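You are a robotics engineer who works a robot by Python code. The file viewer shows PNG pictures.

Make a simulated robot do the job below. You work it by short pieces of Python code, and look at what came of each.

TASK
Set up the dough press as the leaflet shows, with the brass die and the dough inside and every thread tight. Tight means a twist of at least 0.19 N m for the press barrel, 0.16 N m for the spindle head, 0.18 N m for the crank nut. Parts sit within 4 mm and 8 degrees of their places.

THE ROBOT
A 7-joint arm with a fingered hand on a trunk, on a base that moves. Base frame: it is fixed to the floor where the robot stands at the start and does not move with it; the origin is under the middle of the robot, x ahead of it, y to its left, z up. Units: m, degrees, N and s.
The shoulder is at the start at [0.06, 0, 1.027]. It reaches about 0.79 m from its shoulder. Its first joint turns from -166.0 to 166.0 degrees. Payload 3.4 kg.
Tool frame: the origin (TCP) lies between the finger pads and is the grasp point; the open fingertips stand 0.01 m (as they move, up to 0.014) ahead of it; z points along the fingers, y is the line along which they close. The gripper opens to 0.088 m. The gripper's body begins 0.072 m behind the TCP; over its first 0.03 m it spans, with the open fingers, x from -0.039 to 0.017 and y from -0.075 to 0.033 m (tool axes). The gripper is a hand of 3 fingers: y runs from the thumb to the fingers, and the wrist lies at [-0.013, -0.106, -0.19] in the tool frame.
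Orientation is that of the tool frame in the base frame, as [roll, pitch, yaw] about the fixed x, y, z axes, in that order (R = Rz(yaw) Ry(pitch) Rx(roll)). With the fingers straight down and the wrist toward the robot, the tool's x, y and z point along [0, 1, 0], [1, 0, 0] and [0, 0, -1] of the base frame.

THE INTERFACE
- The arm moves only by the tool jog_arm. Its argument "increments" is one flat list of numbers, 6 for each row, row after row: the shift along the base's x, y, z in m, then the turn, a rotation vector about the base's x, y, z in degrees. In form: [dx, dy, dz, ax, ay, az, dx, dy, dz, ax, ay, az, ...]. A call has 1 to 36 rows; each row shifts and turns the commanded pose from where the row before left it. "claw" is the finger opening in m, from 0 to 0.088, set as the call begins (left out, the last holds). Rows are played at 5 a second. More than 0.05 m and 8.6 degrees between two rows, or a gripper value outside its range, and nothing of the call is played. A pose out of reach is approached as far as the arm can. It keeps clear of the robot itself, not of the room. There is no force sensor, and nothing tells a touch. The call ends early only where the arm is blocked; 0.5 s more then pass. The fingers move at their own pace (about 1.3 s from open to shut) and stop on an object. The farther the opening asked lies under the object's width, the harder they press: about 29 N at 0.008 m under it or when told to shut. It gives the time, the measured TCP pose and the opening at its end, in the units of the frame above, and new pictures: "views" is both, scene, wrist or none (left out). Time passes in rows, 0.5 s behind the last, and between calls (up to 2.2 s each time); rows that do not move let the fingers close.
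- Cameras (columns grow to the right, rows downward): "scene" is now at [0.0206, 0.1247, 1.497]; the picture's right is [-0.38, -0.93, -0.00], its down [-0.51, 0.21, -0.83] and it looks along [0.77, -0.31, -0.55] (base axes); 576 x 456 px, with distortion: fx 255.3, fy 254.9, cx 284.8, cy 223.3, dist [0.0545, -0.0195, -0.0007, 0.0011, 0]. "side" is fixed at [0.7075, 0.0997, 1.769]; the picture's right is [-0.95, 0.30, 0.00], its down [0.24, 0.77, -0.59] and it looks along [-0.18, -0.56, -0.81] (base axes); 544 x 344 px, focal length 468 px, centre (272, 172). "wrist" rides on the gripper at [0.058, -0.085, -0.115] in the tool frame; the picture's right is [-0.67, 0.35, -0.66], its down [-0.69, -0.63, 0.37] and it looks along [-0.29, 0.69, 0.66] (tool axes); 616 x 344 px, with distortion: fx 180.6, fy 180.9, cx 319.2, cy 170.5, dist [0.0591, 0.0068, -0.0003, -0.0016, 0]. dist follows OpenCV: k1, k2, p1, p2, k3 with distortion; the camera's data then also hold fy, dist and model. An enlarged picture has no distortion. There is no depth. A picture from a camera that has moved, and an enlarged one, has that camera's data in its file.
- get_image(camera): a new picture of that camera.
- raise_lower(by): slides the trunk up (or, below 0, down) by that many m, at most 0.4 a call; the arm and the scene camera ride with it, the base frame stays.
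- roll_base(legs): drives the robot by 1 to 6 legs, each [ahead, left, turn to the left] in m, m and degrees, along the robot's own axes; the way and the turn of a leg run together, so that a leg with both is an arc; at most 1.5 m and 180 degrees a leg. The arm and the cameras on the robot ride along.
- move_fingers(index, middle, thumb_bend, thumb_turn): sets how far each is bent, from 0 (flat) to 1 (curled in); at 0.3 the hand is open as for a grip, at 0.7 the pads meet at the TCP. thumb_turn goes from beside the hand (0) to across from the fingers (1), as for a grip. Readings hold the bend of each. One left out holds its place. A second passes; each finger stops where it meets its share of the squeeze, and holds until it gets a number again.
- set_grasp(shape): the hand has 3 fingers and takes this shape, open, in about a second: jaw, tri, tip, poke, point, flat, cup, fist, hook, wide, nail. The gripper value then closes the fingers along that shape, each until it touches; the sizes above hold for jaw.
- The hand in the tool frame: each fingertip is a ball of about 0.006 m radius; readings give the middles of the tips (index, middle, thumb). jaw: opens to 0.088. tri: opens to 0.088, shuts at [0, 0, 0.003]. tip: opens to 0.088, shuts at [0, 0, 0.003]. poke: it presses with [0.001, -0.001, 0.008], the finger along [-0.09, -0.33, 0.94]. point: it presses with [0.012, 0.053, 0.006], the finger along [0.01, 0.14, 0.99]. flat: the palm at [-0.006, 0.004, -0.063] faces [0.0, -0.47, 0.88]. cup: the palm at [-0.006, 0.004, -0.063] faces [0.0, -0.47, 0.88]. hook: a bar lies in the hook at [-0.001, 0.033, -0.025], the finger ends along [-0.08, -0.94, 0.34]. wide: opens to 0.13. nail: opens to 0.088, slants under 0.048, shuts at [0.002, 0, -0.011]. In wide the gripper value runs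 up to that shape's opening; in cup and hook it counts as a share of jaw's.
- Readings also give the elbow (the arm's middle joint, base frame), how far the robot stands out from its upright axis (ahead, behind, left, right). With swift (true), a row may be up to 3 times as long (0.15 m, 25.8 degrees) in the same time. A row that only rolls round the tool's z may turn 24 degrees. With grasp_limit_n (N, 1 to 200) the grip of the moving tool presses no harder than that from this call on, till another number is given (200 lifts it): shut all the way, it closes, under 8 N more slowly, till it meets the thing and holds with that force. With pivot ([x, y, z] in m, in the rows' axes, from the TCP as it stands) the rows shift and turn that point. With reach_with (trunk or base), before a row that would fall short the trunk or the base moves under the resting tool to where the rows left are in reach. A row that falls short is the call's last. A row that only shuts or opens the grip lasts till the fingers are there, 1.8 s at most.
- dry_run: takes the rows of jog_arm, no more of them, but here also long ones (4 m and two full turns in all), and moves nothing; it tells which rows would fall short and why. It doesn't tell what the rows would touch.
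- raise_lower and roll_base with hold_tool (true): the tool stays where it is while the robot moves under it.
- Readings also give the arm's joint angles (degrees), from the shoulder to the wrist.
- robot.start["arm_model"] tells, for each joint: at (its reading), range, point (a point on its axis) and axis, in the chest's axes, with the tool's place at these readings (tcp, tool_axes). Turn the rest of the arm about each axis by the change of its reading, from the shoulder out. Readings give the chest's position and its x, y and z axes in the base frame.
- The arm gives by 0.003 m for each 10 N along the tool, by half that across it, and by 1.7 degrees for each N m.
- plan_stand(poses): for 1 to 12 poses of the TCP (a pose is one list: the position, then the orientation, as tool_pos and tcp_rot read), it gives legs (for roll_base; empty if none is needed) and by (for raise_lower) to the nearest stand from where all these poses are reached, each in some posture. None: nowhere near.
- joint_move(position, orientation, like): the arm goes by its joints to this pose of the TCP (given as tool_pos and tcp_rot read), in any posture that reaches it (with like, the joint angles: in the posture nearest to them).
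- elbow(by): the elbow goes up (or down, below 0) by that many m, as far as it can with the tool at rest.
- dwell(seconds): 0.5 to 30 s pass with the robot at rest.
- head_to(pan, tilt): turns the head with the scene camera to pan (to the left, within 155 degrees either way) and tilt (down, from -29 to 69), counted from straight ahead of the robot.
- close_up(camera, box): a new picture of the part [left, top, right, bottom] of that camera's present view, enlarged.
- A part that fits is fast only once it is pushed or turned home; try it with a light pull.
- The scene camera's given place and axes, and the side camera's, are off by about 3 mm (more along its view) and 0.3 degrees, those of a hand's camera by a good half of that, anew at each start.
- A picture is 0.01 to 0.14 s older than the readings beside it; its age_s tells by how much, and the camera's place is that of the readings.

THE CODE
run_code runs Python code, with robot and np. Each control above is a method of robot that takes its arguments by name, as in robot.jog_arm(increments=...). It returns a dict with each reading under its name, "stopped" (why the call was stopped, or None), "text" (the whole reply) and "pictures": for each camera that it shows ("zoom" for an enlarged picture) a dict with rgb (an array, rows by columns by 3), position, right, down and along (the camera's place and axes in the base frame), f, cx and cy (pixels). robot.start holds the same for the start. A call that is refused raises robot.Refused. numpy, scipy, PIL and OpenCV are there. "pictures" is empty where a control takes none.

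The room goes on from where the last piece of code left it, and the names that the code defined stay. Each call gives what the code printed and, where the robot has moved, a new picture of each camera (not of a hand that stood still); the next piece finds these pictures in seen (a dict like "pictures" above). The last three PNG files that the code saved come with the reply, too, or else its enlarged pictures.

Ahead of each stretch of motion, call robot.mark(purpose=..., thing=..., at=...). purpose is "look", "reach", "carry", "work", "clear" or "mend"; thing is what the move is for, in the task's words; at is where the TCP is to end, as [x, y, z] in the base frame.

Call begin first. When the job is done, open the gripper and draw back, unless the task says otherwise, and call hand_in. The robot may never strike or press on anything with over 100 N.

Request:
begin()

```text
The code runs in /workdir/runs/start0.
time: 0.0
tool_pos: [0.1124, -0.3323, 1.0155]
tcp_rot: [179.9, -0.1, 90.0]
width: 0.0875
shape: jaw
bend: [0.3, 0.3, 0.3, 0.97]
fingertips: [[0.005, 0.0487, 0.0017], [-0.0093, 0.0499, 0.003], [0.0005, -0.0497, 0.0007]]
joint angles: [-4.3, -24.1, -89.5, 108.2, 13.7, 69.5, -90.4]
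elbow: [-0.0436, -0.0426, 1.2675]
trunk travel left (down, up): [-0.5, 0.09]
robot x, y, heading: [-0.0007, -0.0025, 0.1]
stands out: [0.245, 0.245, 0.241, 0.38]
chest position: [0.0002, 0.0002, 1.0274]
chest axes: [[1.0, 0.0, 0.0011], [0.0, 1.0, 0.0], [-0.0011, 0.0, 1.0]]
head pan, tilt: [-22.1, 33.5]
at 0 s; pictures: scene, wrist, side
```

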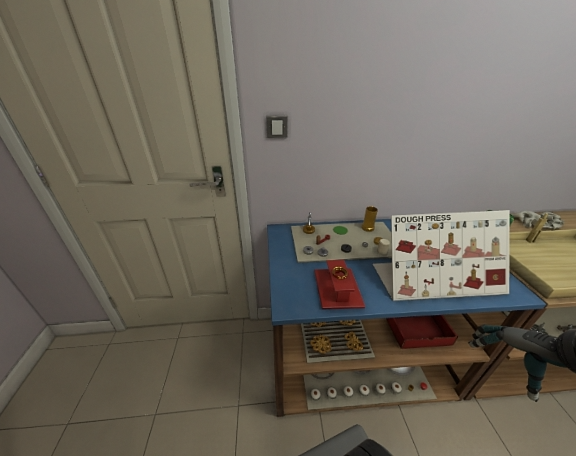

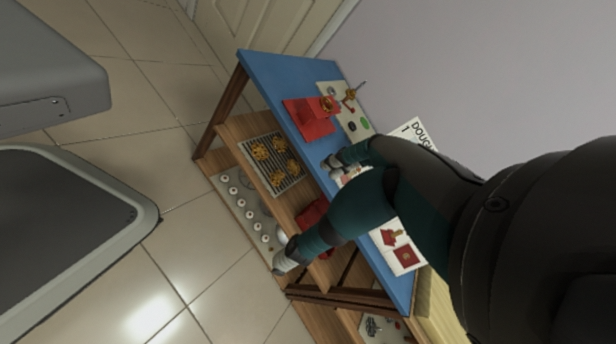

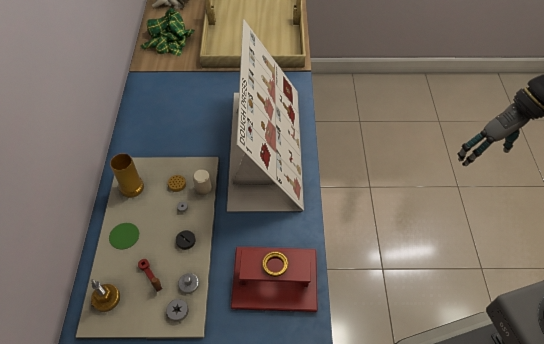

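```python
from PIL import Image
import os
def save(p,name,scale=1):
    im=Image.fromarray(np.asarray(p['rgb']).astype(np.uint8))
    if scale!=1: im=im.resize((int(im.width*scale),int(im.height*scale)),Image.LANCZOS)
    im.save(name)
r=robot.close_up(camera='scene',box=[385,205,515,305])
print(r['text'])
p=r['pictures']['zoom']; print({k:v for k,v in p.items() if k!='rgb'}, p['rgb'].shape)
save(p,'a.png')
r=robot.close_up(camera='side',box=[70,140,230,344]); save(r['pictures']['zoom'],'b.png')
r=robot.close_up(camera='side',box=[220,230,330,320]); save(r['pictures']['zoom'],'c.png')
print(robot.start.keys()); print(robot.start['arm_model'])
```

```text
4.59 times; it has an f, cx and cy of its own
{'position': array([0.0206, 0.1247, 1.497 ]), 'right': array([-3.763e-01, -9.265e-01, -4.000e-04]), 'down': array([-0.5109,  0.2079, -0.8342]), 'along': array([ 0.7729, -0.3137, -0.5515]), 'f': 1172.2, 'cx': -450.6, 'cy': 83.1, 'age_s': 0.021} (454, 576, 3)
dict_keys(['stopped', 'text', 'time', 'tool_pos', 'tcp_rot', 'width', 'shape', 'bend', 'fingertips', 'joint angles', 'elbow', 'trunk travel left (down, up)', 'robot x, y, heading', 'stands out', 'chest position', 'chest axes', 'head pan, tilt', 'pictures', 'arm_model'])
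{'at': [-4.33, -24.05, -89.54, 108.24, 13.72, 69.52, -90.36], 'range': [[-164.0, 164.0], [-84.0, 118.0], [-147.0, 147.0], [2.0, 147.0], [-164.0, 164.0], [-115.0, 115.0], [-172.0, 172.0]], 'point': [[0.061, 0.0, -0.1532], [0.0612, 0.0, 0.0003], [0.0295, -0.0025, 0.0717], [-0.0416, -0.0422, 0.2383], [-0.0334, -0.147, 0.2399], [0.01, -0.3449, 0.1801], [0.052, -0.3449, 0.1242]], 'axis': [[-0.0011, 0.0, -1.0], [-0.0755, 0.9971, 0.0001], [-0.4054, -0.0308, 0.9136], [0.9104, 0.0769, 0.4065], [0.2055, -0.9368, -0.283], [0.7993, -0.0062, 0.601], [0.601, -0.0001, -0.7993]], 'slides': [False, False, False, False, False, False, False], 'tcp': [0.1157, -0.3322, -0.0098], 'tool_axes': [[0.0, 1.0, -0.0001], [1.0, 0.0, -0.0011], [-0.0011, -0.0001, -1.0]]}
at 0 s; pictures: a.png, b.png, c.png
```

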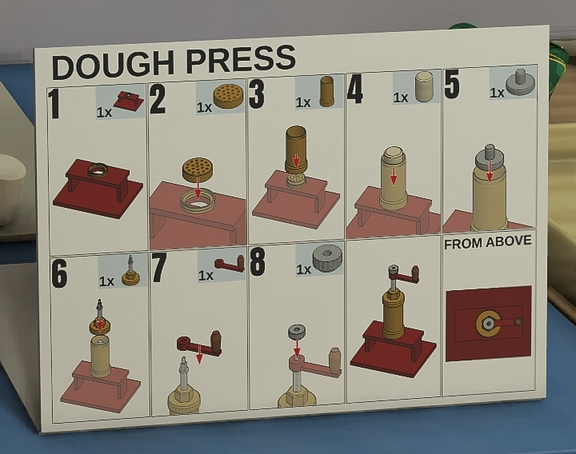

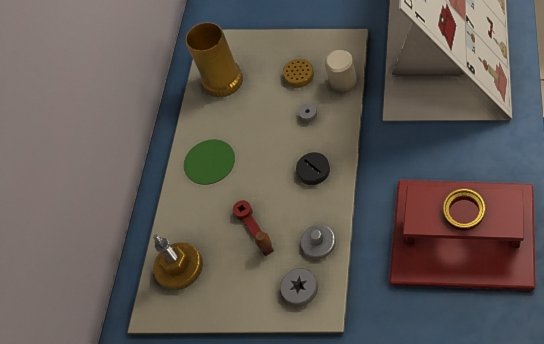

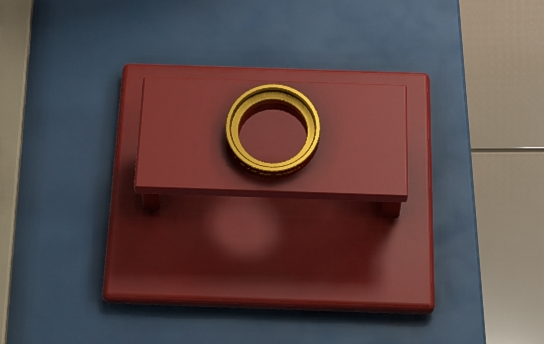

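```python
def zoom(cam,box,name,scale=1.5):
    r=robot.close_up(camera=cam,box=box); p=r['pictures']['zoom']; save(p,name,scale); return p
zoom('scene',[390,218,455,265],'a.png',2)
zoom('scene',[450,215,515,262],'b.png',2)
zoom('scene',[390,255,455,302],'c.png',2)
```

```text
at 0 s; pictures: a.png, b.png, c.png
```

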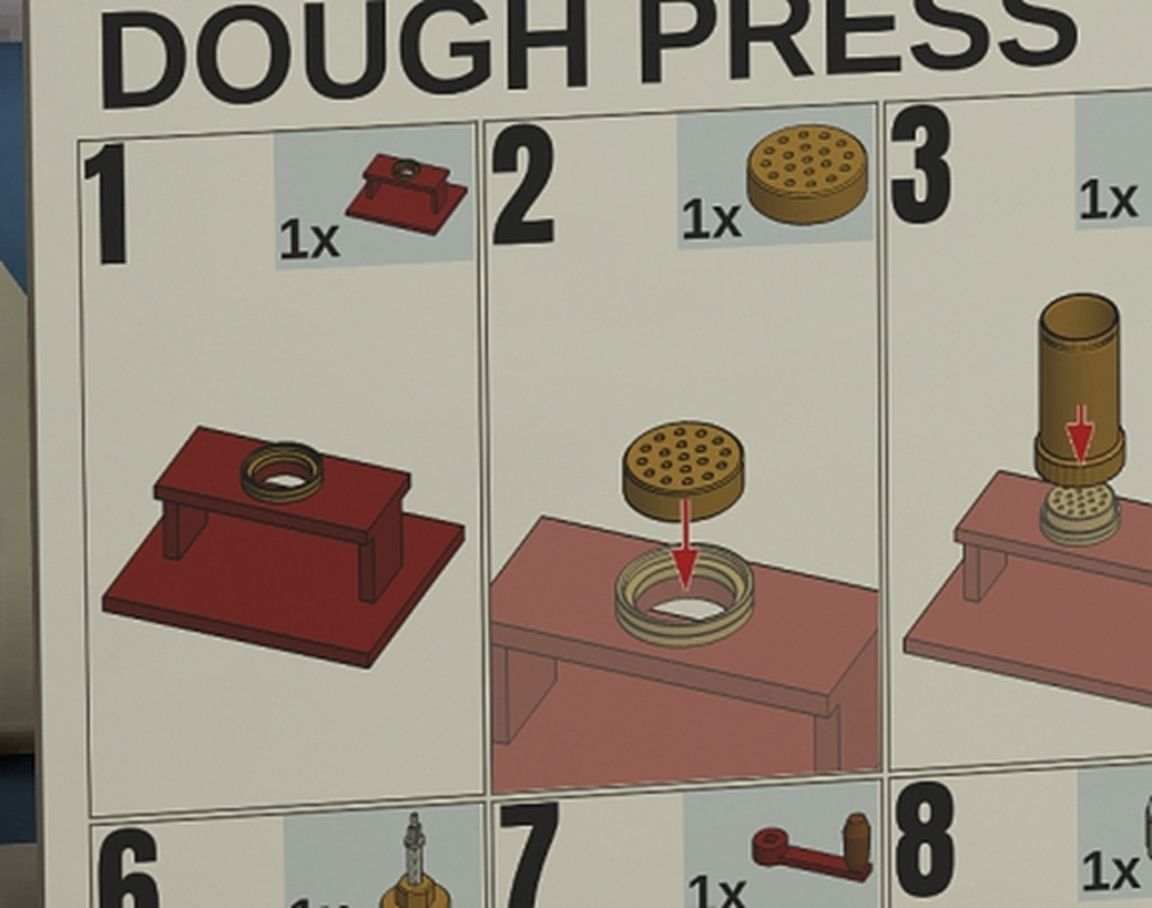

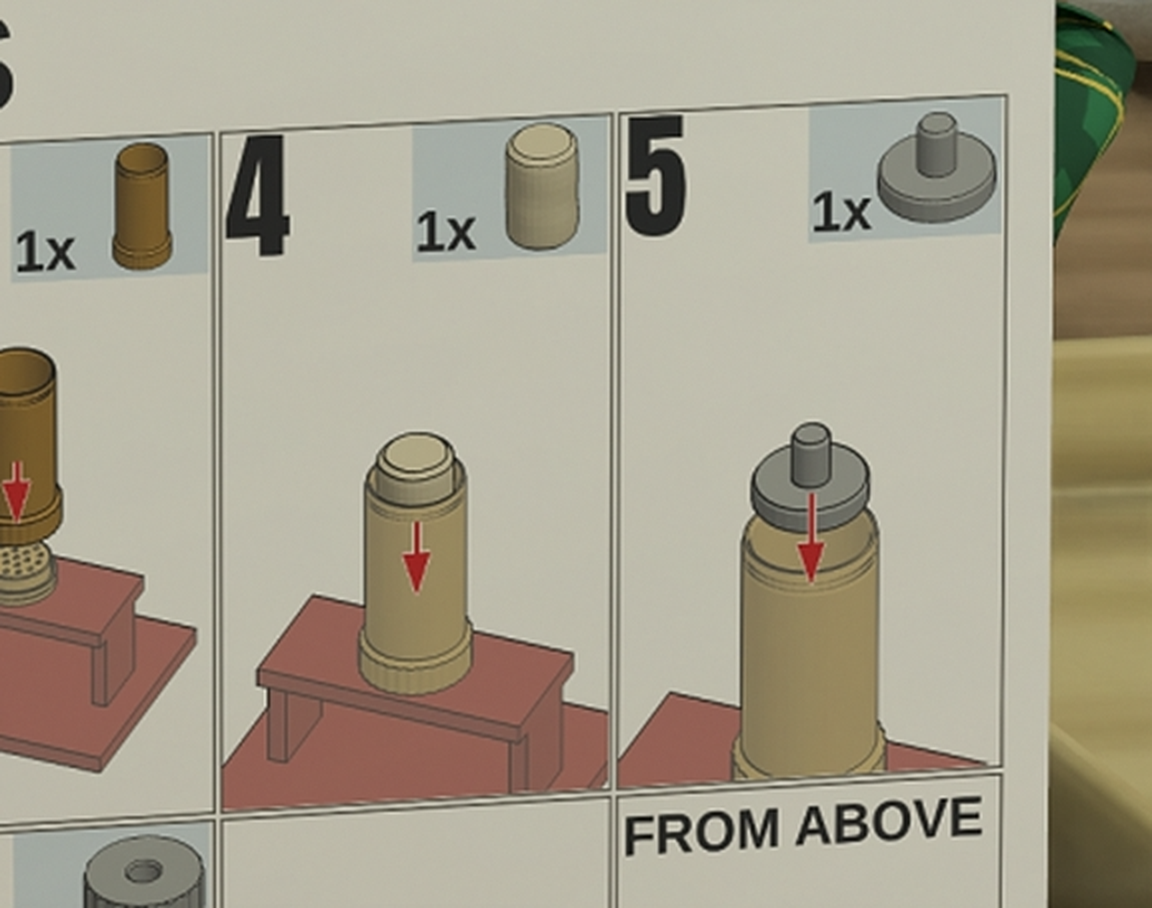

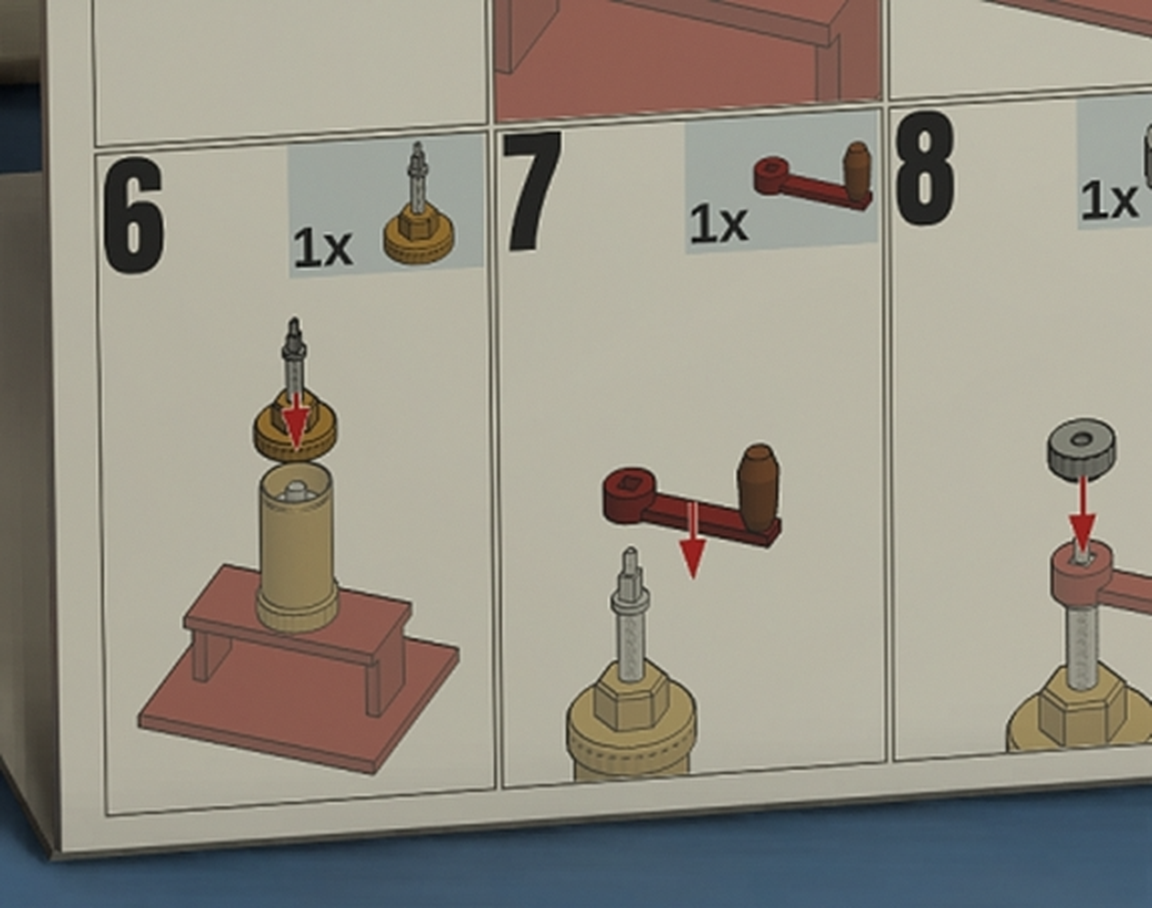

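```python
zoom('scene',[450,252,515,299],'a.png',2)
zoom('scene',[290,200,400,265],'b.png',2)
zoom('scene',[305,250,375,315],'c.png',2)
```

```text
at 0 s; pictures: a.png, b.png, c.png
```

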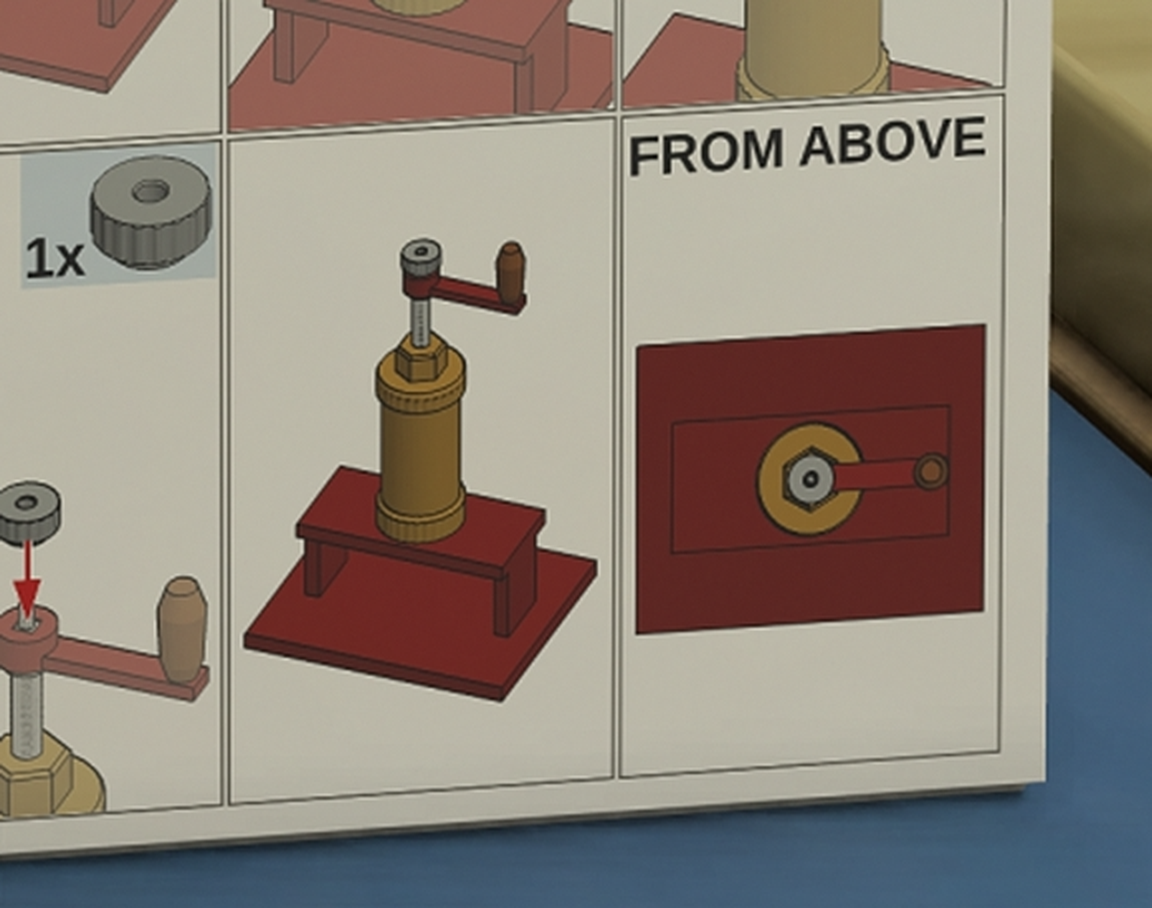

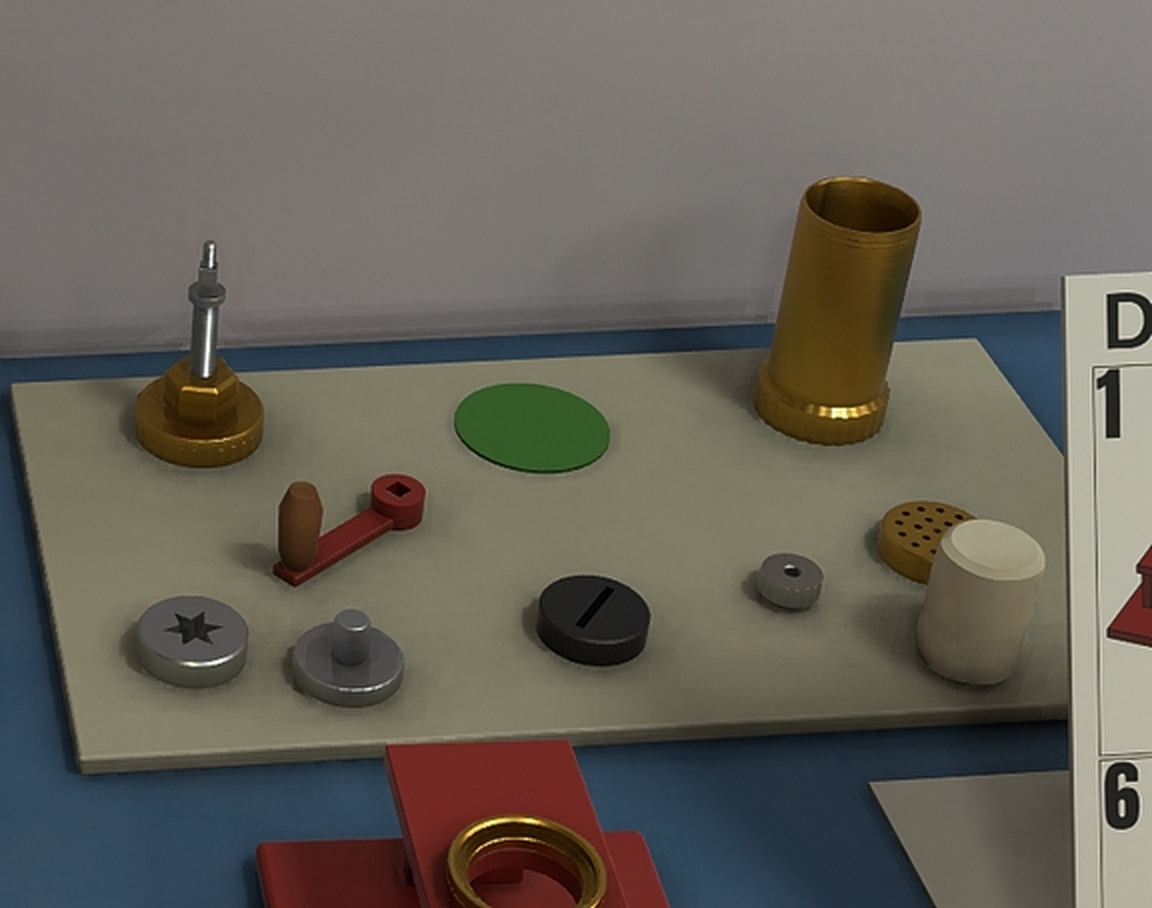

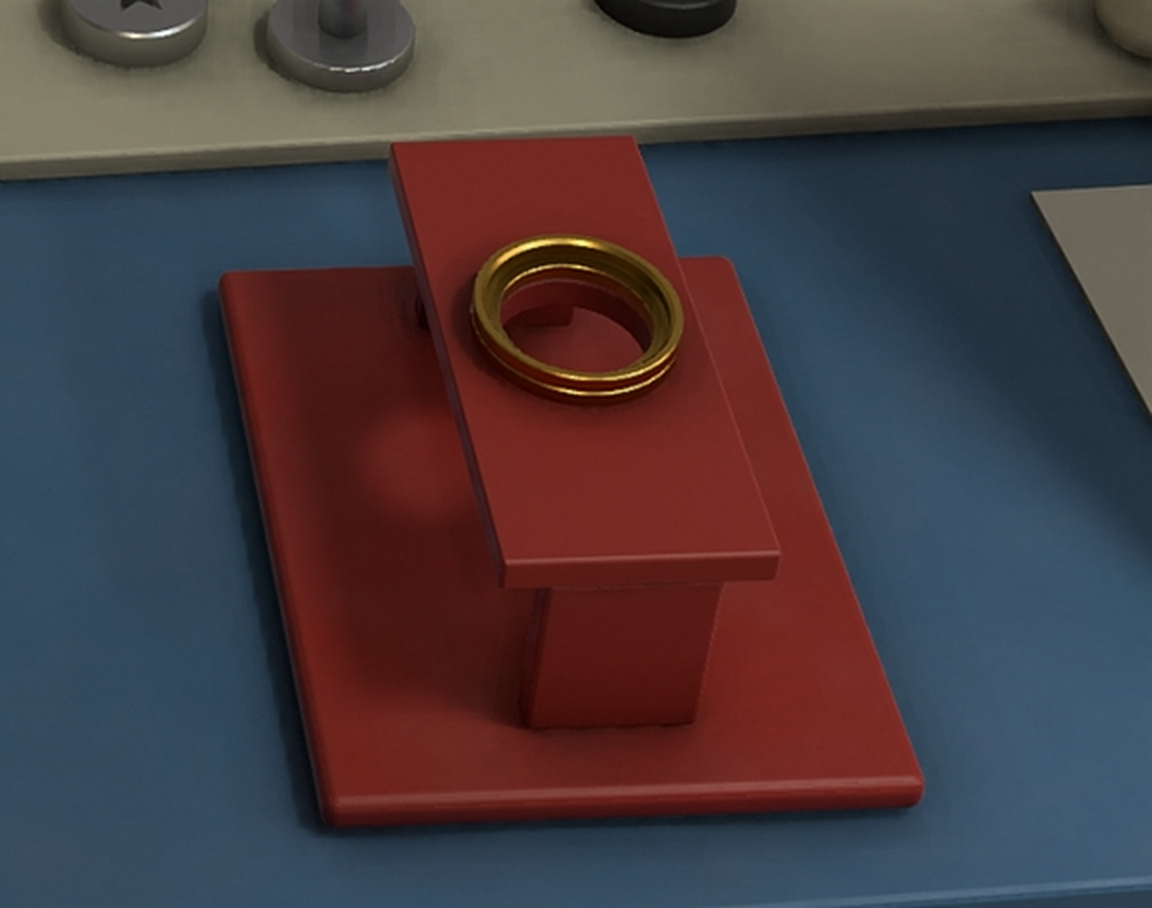

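```python
import cv2
from scipy.spatial.transform import Rotation as Rot
from scipy.optimize import least_squares
def ray(p,u,v):
    f=p['f']; fy=p.get('fy',f)
    if p.get('dist') is not None and np.any(np.array(p['dist'])!=0):
        K=np.array([[f,0,p['cx']],[0,fy,p['cy']],[0,0,1.]])
        xy=cv2.undistortPoints(np.array([[[u,v]]],float),K,np.array(p['dist'],float))[0,0]
    else: xy=[(u-p['cx'])/f,(v-p['cy'])/fy]
    d=np.array(p['along'])+xy[0]*np.array(p['right'])+xy[1]*np.array(p['down'])
    return np.array(p['position']),d/np.linalg.norm(d)
def proj(p,X):
    X=np.atleast_2d(X)-np.array(p['position'])
    c=np.stack([X@p['right'],X@p['down'],X@p['along']],1)
    f=p['f']; fy=p.get('fy',f)
    if p.get('dist') is not None and np.any(np.array(p['dist'])!=0):
        K=np.array([[f,0,p['cx']],[0,fy,p['cy']],[0,0,1.]])
        return cv2.projectPoints(c,np.zeros(3),np.zeros(3),K,np.array(p['dist'],float))[0][:,0]
    return np.stack([p['cx']+f*c[:,0]/c[:,2],p['cy']+fy*c[:,1]/c[:,2]],1)
def tri(*rs):
    A=np.zeros((3,3));b=np.zeros(3)
    for o,d in rs:
        M=np.eye(3)-np.outer(d,d);A+=M;b+=M@o
    X=np.linalg.solve(A,b)
    return X,[float(np.linalg.norm(np.cross(X-o,d))) for o,d in rs]
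def onz(p,u,v,z):
    o,d=ray(p,u,v); return o+d*(z-o[2])/d[2]
np.set_printoptions(precision=4,suppress=True)
S1=zoom('side',[80,245,215,344],'a.png',2)
S2=zoom('side',[100,145,225,255],'b.png',2)
S3=zoom('side',[225,235,325,320],'c.png',2)
C1=robot.close_up(camera='scene',box=[290,200,400,265])['pictures']['zoom']
C3=robot.close_up(camera='scene',box=[305,250,375,315])['pictures']['zoom']
for p in (S1,S2,S3,C1,C3): print({k:v for k,v in p.items() if k!='rgb'},p['rgb'].shape)
```

```text
{'position': array([0.7075, 0.0997, 1.769 ]), 'right': array([-0.954,  0.3  ,  0.   ]), 'down': array([ 0.2426,  0.7715, -0.5882]), 'along': array([-0.1764, -0.5611, -0.8087]), 'f': 1626.6, 'cx': 704.6, 'cy': -253.7, 'age_s': 0.047} (344, 544, 3)
{'position': array([0.7075, 0.0997, 1.769 ]), 'right': array([-0.954,  0.3  ,  0.   ]), 'down': array([ 0.2426,  0.7715, -0.5882]), 'along': array([-0.1764, -0.5611, -0.8087]), 'f': 1463.9, 'cx': 614.4, 'cy': 84.4, 'age_s': 0.047} (344, 544, 3)
{'position': array([0.7075, 0.0997, 1.769 ]), 'right': array([-0.954,  0.3  ,  0.   ]), 'down': array([ 0.2426,  0.7715, -0.5882]), 'along': array([-0.1764, -0.5611, -0.8087]), 'f': 1894.5, 'cx': 259.9, 'cy': -255.0, 'age_s': 0.047} (344, 544, 3)
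{'position': array([0.0206, 0.1247, 1.497 ]), 'right': array([-0.3763, -0.9265, -0.0004]), 'down': array([-0.5109,  0.2079, -0.8342]), 'along': array([ 0.7729, -0.3137, -0.5515]), 'f': 1353.0, 'cx': -27.5, 'cy': 178.2, 'age_s': 0.021} (454, 576, 3)
{'position': array([0.0206, 0.1247, 1.497 ]), 'right': array([-0.3763, -0.9265, -0.0004]), 'down': array([-0.5109,  0.2079, -0.8342]), 'along': array([ 0.7729, -0.3137, -0.5515]), 'f': 1791.9, 'cx': -96.7, 'cy': -186.4, 'age_s': 0.021} (454, 576, 3)
at 0 s; pictures: a.png, b.png, c.png
```

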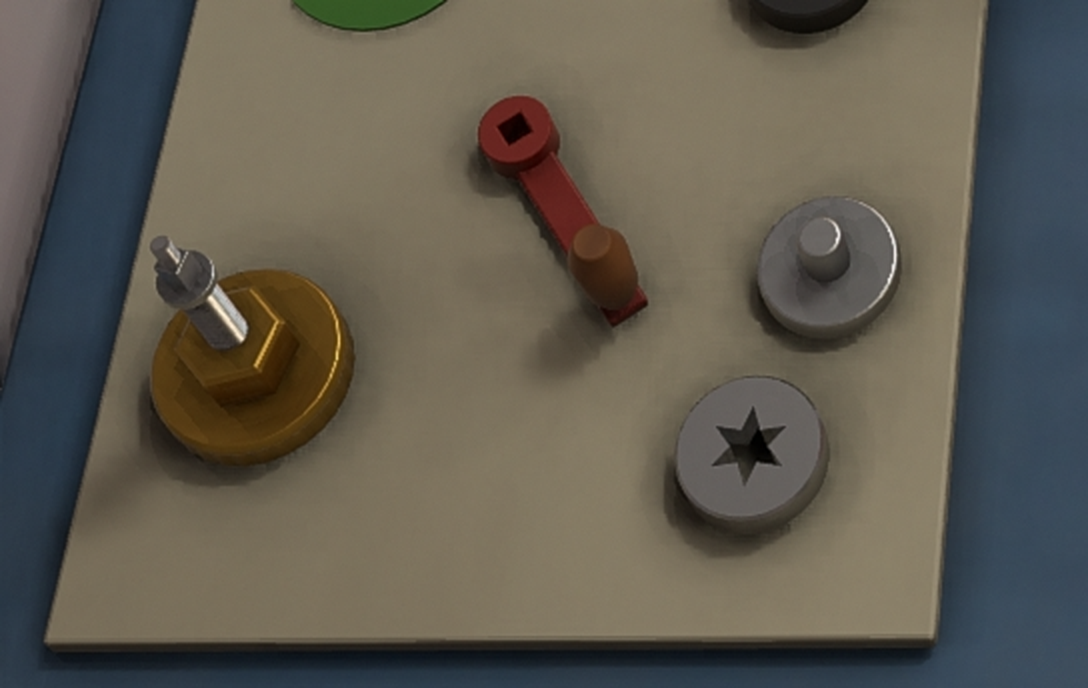

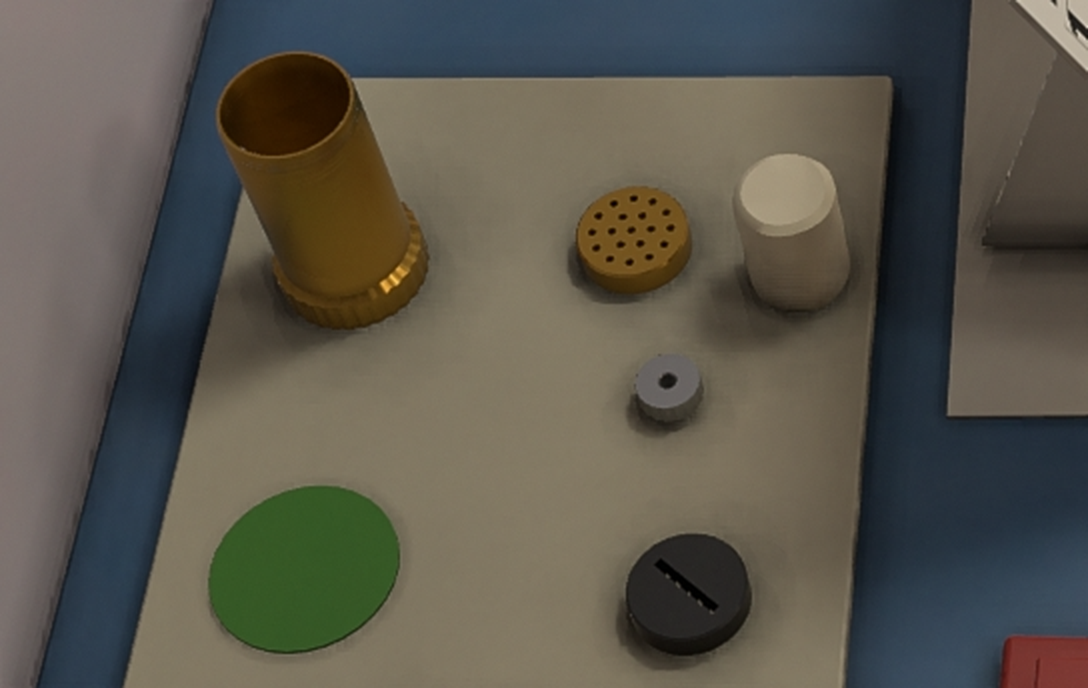

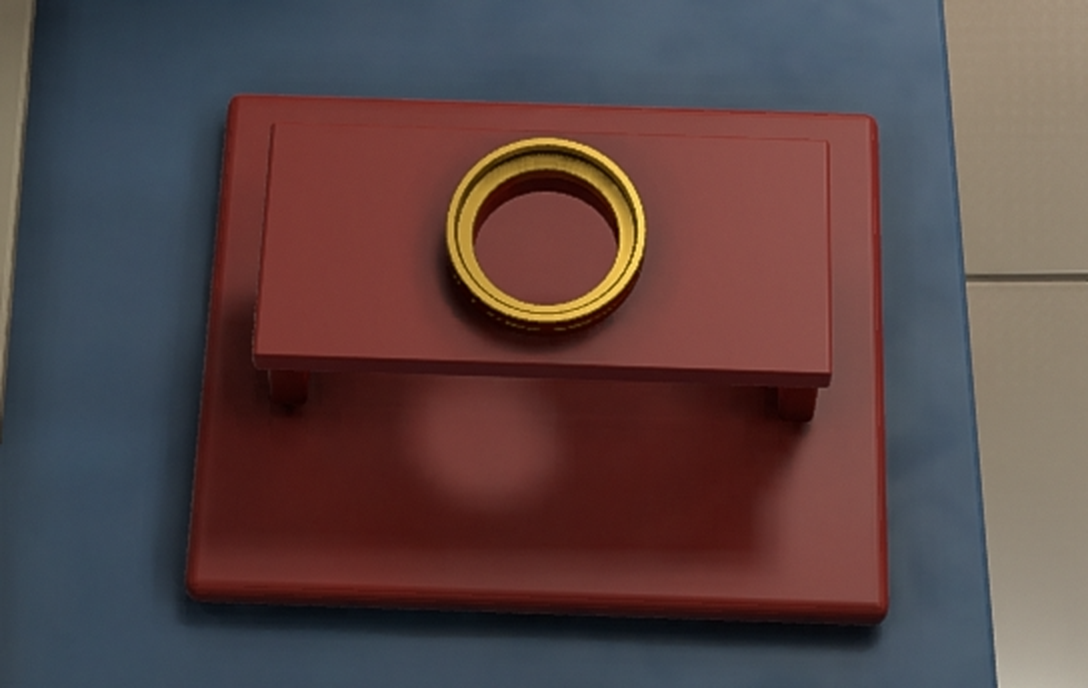

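```python
def R2(p,u,v,s=2): return ray(p,u/s,v/s)
pts={
'spindle tip':((C1,209,243),(S1,160,243)),
'crank hub':((C1,398,489),(S1,514,128)),
'crank knob':((C1,302,487),(S1,591,243)),
'star':((C1,192,628),(S1,748,446)),
'piston top':((C1,352,619),(S1,819,236)),
'mat corner NL':((C1,80,762),(S1,936,637)),
'mat corner FL':((C1,12,384),(S1,45,642)),
'green':((C1,532,427),(S2,304,568)),
'black':((C1,595,606),(S2,686,586)),
'nut':((C1,792,571),(S2,668,380)),
'die':((C1,930,528),(S2,632,231)),
'dough':((C1,994,545),(S2,787,189)),
'barrel':((C1,861,204),(S2,285,104)),
'ring':((C3,578,307),(S3,546,230)),
'top FL':((C3,392,144),(S3,254,355)),
'top FR':((C3,635,138),(S3,273,123)),
'top NL':((C3,505,562),(S3,831,375)),
'top NR':((C3,778,551),(S3,829,141)),
}
P0={}
for k,(a,b) in pts.items():
    X,e=tri(R2(*a),R2(*b)); P0[k]=X; print(k,X,np.round(e,4))
```

```text
spindle tip [ 0.9419 -0.3764  0.8686] [0.0009 0.0009]
crank hub [ 0.8505 -0.43    0.7789] [0.001 0.001]
crank knob [ 0.8283 -0.3663  0.8124] [0.0014 0.0014]
star [ 0.7967 -0.3006  0.7794] [0.0009 0.0009]
piston top [ 0.7612 -0.3552  0.7942] [0.0009 0.0009]
mat corner NL [ 0.7546 -0.2308  0.764 ] [0.0006 0.0006]
mat corner FL [ 1.0134 -0.3117  0.7636] [0.0015 0.0015]
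green [ 0.8858 -0.5239  0.7649] [0.0013 0.0013]
black [ 0.7461 -0.4641  0.779 ] [0.0015 0.0015]
nut [ 0.735  -0.5566  0.7786] [0.0011 0.0011]
die [ 0.7353 -0.63    0.7809] [0.0006 0.0006]
dough [ 0.6715 -0.599   0.8256] [0.0009 0.0009]
barrel [ 0.8483 -0.6584  0.8771] [0.0013 0.0013]
ring [ 0.5708 -0.3121  0.8404] [0.0012 0.0012]
top FL [ 0.6534 -0.3058  0.8301] [0.0012 0.0012]
top FR [ 0.6308 -0.3698  0.8294] [0.0013 0.0013]
top NL [ 0.5108 -0.2548  0.8311] [0.0013 0.0013]
top NR [ 0.4882 -0.3176  0.832 ] [0.001 0.001]
at 0 s; pictures: none, as the robot has not moved
```

```python
C4=zoom('scene',[255,195,560,435],'a.png',2)
S4=zoom('side',[190,0,400,230],'b.png',2)
W0=zoom('wrist',[0,0,616,344],'c.png',2)
```

```text
at 0 s; pictures: a.png, b.png, c.png
```

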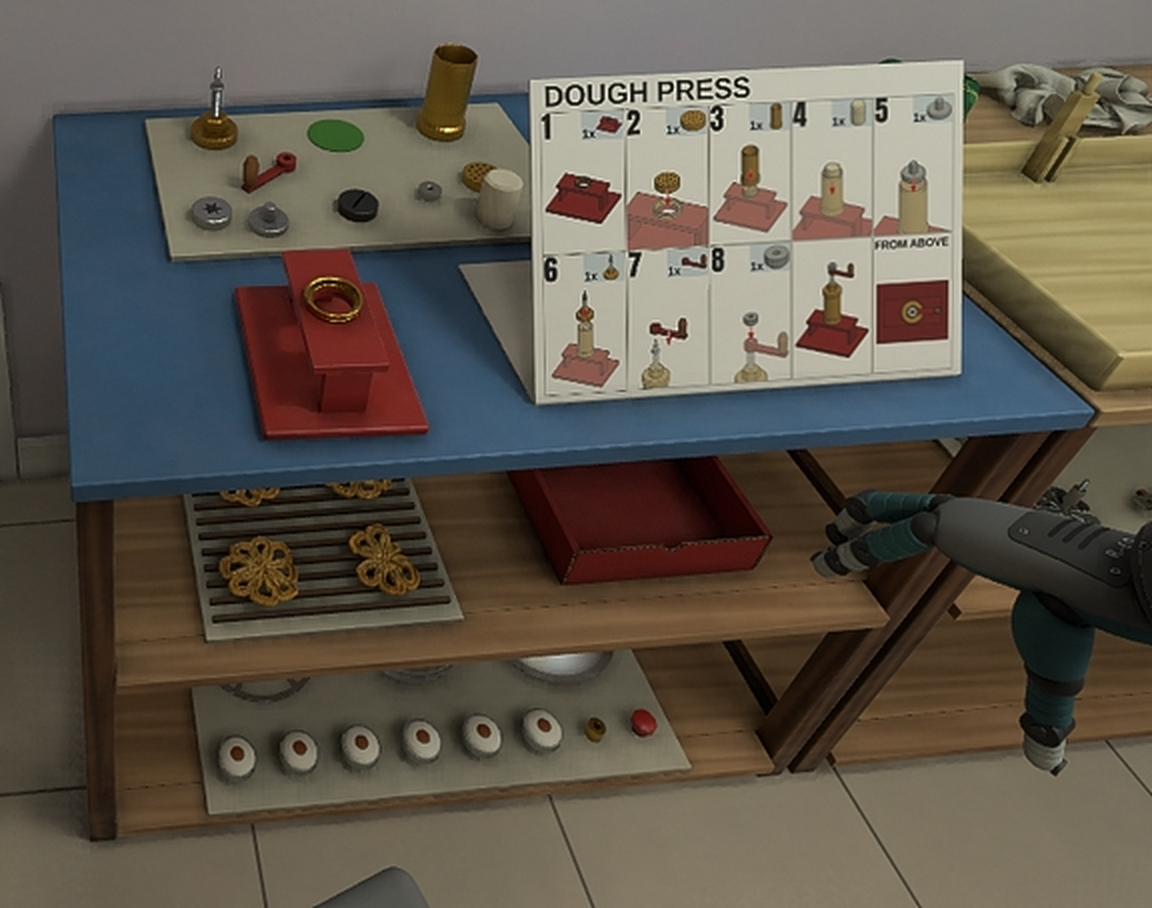

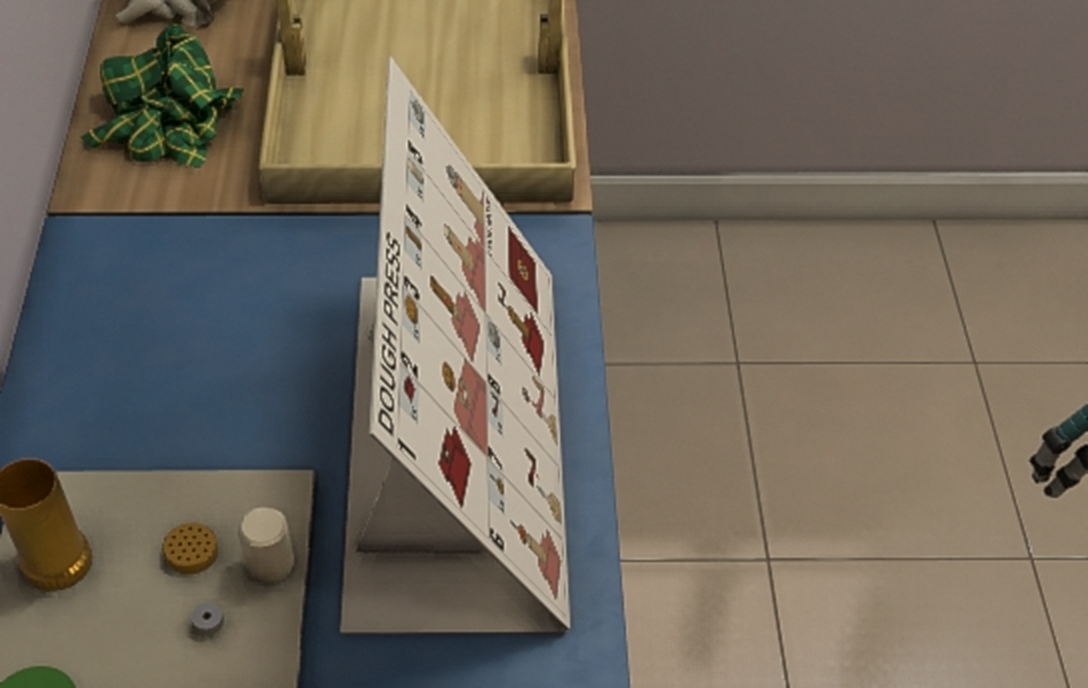

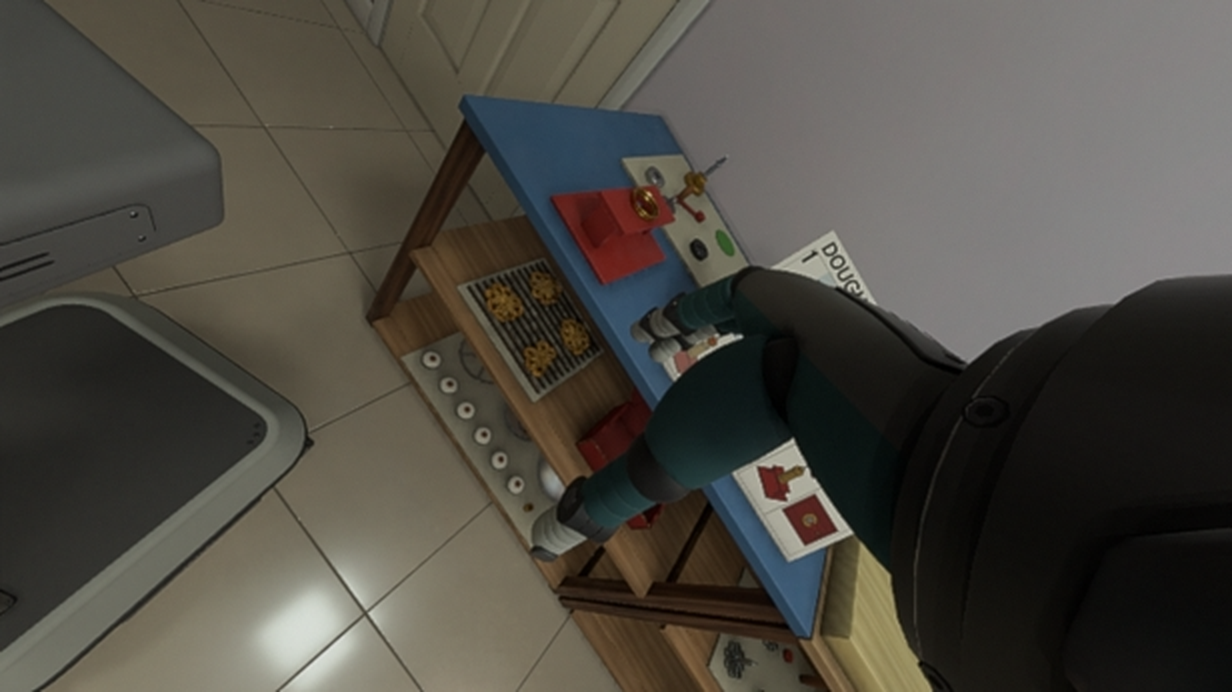

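```python
A=np.array([0.954,-0.300,0]);A/=np.linalg.norm(A);B=np.array([-A[1],A[0],0]);Z=np.array([0,0,1.])
def ab(X): return np.array([X@A,X@B,X[2]])
def xy(a,b,z): return a*A+b*B+z*Z
pts={'leaf TL':((C4,529,66),(S4,370,432)),'leaf TR':((C4,963,61),(S4,391,58)),'leaf BL':((C4,536,403),(S4,569,628)),'leaf BR':((C4,961,373),(S4,551,275)),
'leaf foot':((C4,459,264),(S4,341,632)),'table NR':((C4,1093,412),(S4,592,213)),
'tableNL':((C4,72,487),(W0,466,96)),'tableFL':((C4,53,115),(W0,660,116)),'legfoot':((C4,91,839),(W0,367,320)),'shelf':((C4,117,686),(W0,413,252))}
for k,(a,b) in pts.items():
    X,e=tri(R2(*a),R2(*b)); print(k,X,ab(X),np.round(e,4))
for k,X in P0.items(): print(k,ab(X))
print(ab(onz(C4,72/2,487/2,0.76)),ab(onz(C4,53/2,115/2,0.76)),ab(onz(C4,91/2,839/2,0)),ab(onz(C4,775/2,773/2,0)))
```

```text
leaf TL [ 0.593  -0.5021  1.0347] [ 0.7163 -0.3011  1.0347] [0.004 0.004]
leaf TR [ 0.4658 -0.9122  1.0195] [ 0.718  -0.7305  1.0195] [0.0017 0.0017]
leaf BL [ 0.4472 -0.4651  0.76  ] [ 0.5661 -0.3095  0.76  ] [0.0009 0.0009]
leaf BR [ 0.322  -0.8681  0.7595] [ 0.5675 -0.7315  0.7595] [0.0021 0.0021]
leaf foot [ 0.6309 -0.5206  0.7585] [ 0.7581 -0.3074  0.7585] [0.0016 0.0016]
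table NR [ 0.2477 -0.9479  0.7515] [ 0.5206 -0.83    0.7515] [0. 0.]
tableNL [ 0.5319 -0.0379  0.7571] [0.5187 0.1234 0.7571] [0.0043 0.0043]
tableFL [ 1.0835 -0.2084  0.7562] [1.0961 0.1263 0.7562] [0.0022 0.0022]
legfoot [ 0.5521 -0.0475 -0.0207] [ 0.5409  0.1204 -0.0207] [0.0027 0.0027]
shelf [ 0.5269 -0.076   0.4021] [0.5254 0.0856 0.4021] [0.0043 0.0043]
spindle tip [ 1.0114 -0.0765  0.8686]
crank hub [ 0.9403 -0.155   0.7789]
crank knob [ 0.9001 -0.101   0.8124]
star [ 0.8502 -0.0478  0.7794]
piston top [ 0.8327 -0.1105  0.7942]
mat corner NL [0.7891 0.0062 0.764 ]
mat corner FL [1.0602 0.0066 0.7636]
green [ 1.0022 -0.234   0.7649]
black [ 0.8509 -0.2189  0.779 ]
nut [ 0.8681 -0.3105  0.7786]
die [ 0.8904 -0.3804  0.7809]
dough [ 0.8203 -0.37    0.8256]
barrel [ 1.0067 -0.3736  0.8771]
ring [ 0.6382 -0.1265  0.8404]
top FL [ 0.715  -0.0957  0.8301]
top FR [ 0.7127 -0.1635  0.8294]
top NL [ 0.5637 -0.0899  0.8311]
top NR [ 0.561  -0.1565  0.832 ]
[0.5116 0.1247 0.76  ] [1.0872 0.1274 0.76  ] [0.5304 0.1205 0.    ] [ 0.5317 -0.8129  0.    ]
at 0 s; pictures: none, as the robot has not moved
```

```python
def look(cam,X,mag=6,pic=None):
    p=pic or robot.get_image(camera=cam)['pictures'][cam]
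    H,W=p['rgb'].shape[:2]
    u,v=proj(p,X)[0]; w,h=W/mag,H/mag
    l=min(max(u-w/2,0),W-w);t=min(max(v-h/2,0),H-h)
    return robot.close_up(camera=cam,box=[float(l),float(t),float(l+w),float(t+h)])['pictures']['zoom']
sc0=robot.get_image(camera='scene')['pictures']['scene']; sd0=robot.get_image(camera='side')['pictures']['side']
print({k:v for k,v in sc0.items() if k!='rgb'})
tg={'ring':P0['ring']-[0,0,.01],'die':P0['die'],'barrel':P0['barrel']-[0,0,.055],'dough':P0['dough']-[0,0,.03],'piston':P0['piston top']-[0,0,.01],'spindle':P0['spindle tip']-[0,0,.05],'crank':(P0['crank hub']+P0['crank knob'])/2,'nut':P0['nut']}
V0={k:{'scene':look('scene',X,6,sc0),'side':look('side',X,6,sd0)} for k,X in tg.items()}
def tile(ims,name,cols=2,scale=1):
    ims=[np.asarray(i).astype(np.uint8) for i in ims]
    h=max(i.shape[0] for i in ims);w=max(i.shape[1] for i in ims)
    rows=(len(ims)+cols-1)//cols
    out=np.zeros((rows*h,cols*w,3),np.uint8)
    for n,i in enumerate(ims): out[n//cols*h:n//cols*h+i.shape[0],n%cols*w:n%cols*w+i.shape[1]]=i
    im=Image.fromarray(out)
    if scale!=1: im=im.resize((int(im.width*scale),int(im.height*scale)),Image.LANCZOS)
    im.save(name)
def crop(p,X,half=100,s=3):
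    u,v=proj(p,X)[0]
    hw,hh=(half,half) if np.isscalar(half) else half
    l=int(round(u-hw));t=int(round(v-hh))
    im=Image.fromarray(np.asarray(p['rgb']).astype(np.uint8)).crop((l,t,l+2*hw,t+2*hh)).resize((int(2*hw*s),int(2*hh*s)),Image.BICUBIC)
    q=dict(p);q['rgb']=np.array(im);q['f']=p['f']*s;q['cx']=(p['cx']-l)*s;q['cy']=(p['cy']-t)*s
    if 'fy' in q:q['fy']=p['fy']*s
    return q
tile([crop(V0[k][c],tg[k],(130,150),2)['rgb'] for k in ('spindle','barrel') for c in ('scene','side')],'a.png')
tile([crop(V0[k][c],tg[k],90,3)['rgb'] for k in ('ring','piston') for c in ('scene','side')],'b.png')
zoom('side',[430,40,544,200],'c.png',2);
```

```text
{'position': array([0.0206, 0.1247, 1.497 ]), 'right': array([-0.3763, -0.9265, -0.0004]), 'down': array([-0.5109,  0.2079, -0.8342]), 'along': array([ 0.7729, -0.3137, -0.5515]), 'f': 255.3, 'cx': 284.8, 'cy': 223.3, 'fy': 254.9, 'dist': array([ 0.0545, -0.0195, -0.0007,  0.0011,  0.    ]), 'model': 'radial', 'age_s': 0.021}
at 0 s; pictures: a.png, b.png, c.png
```

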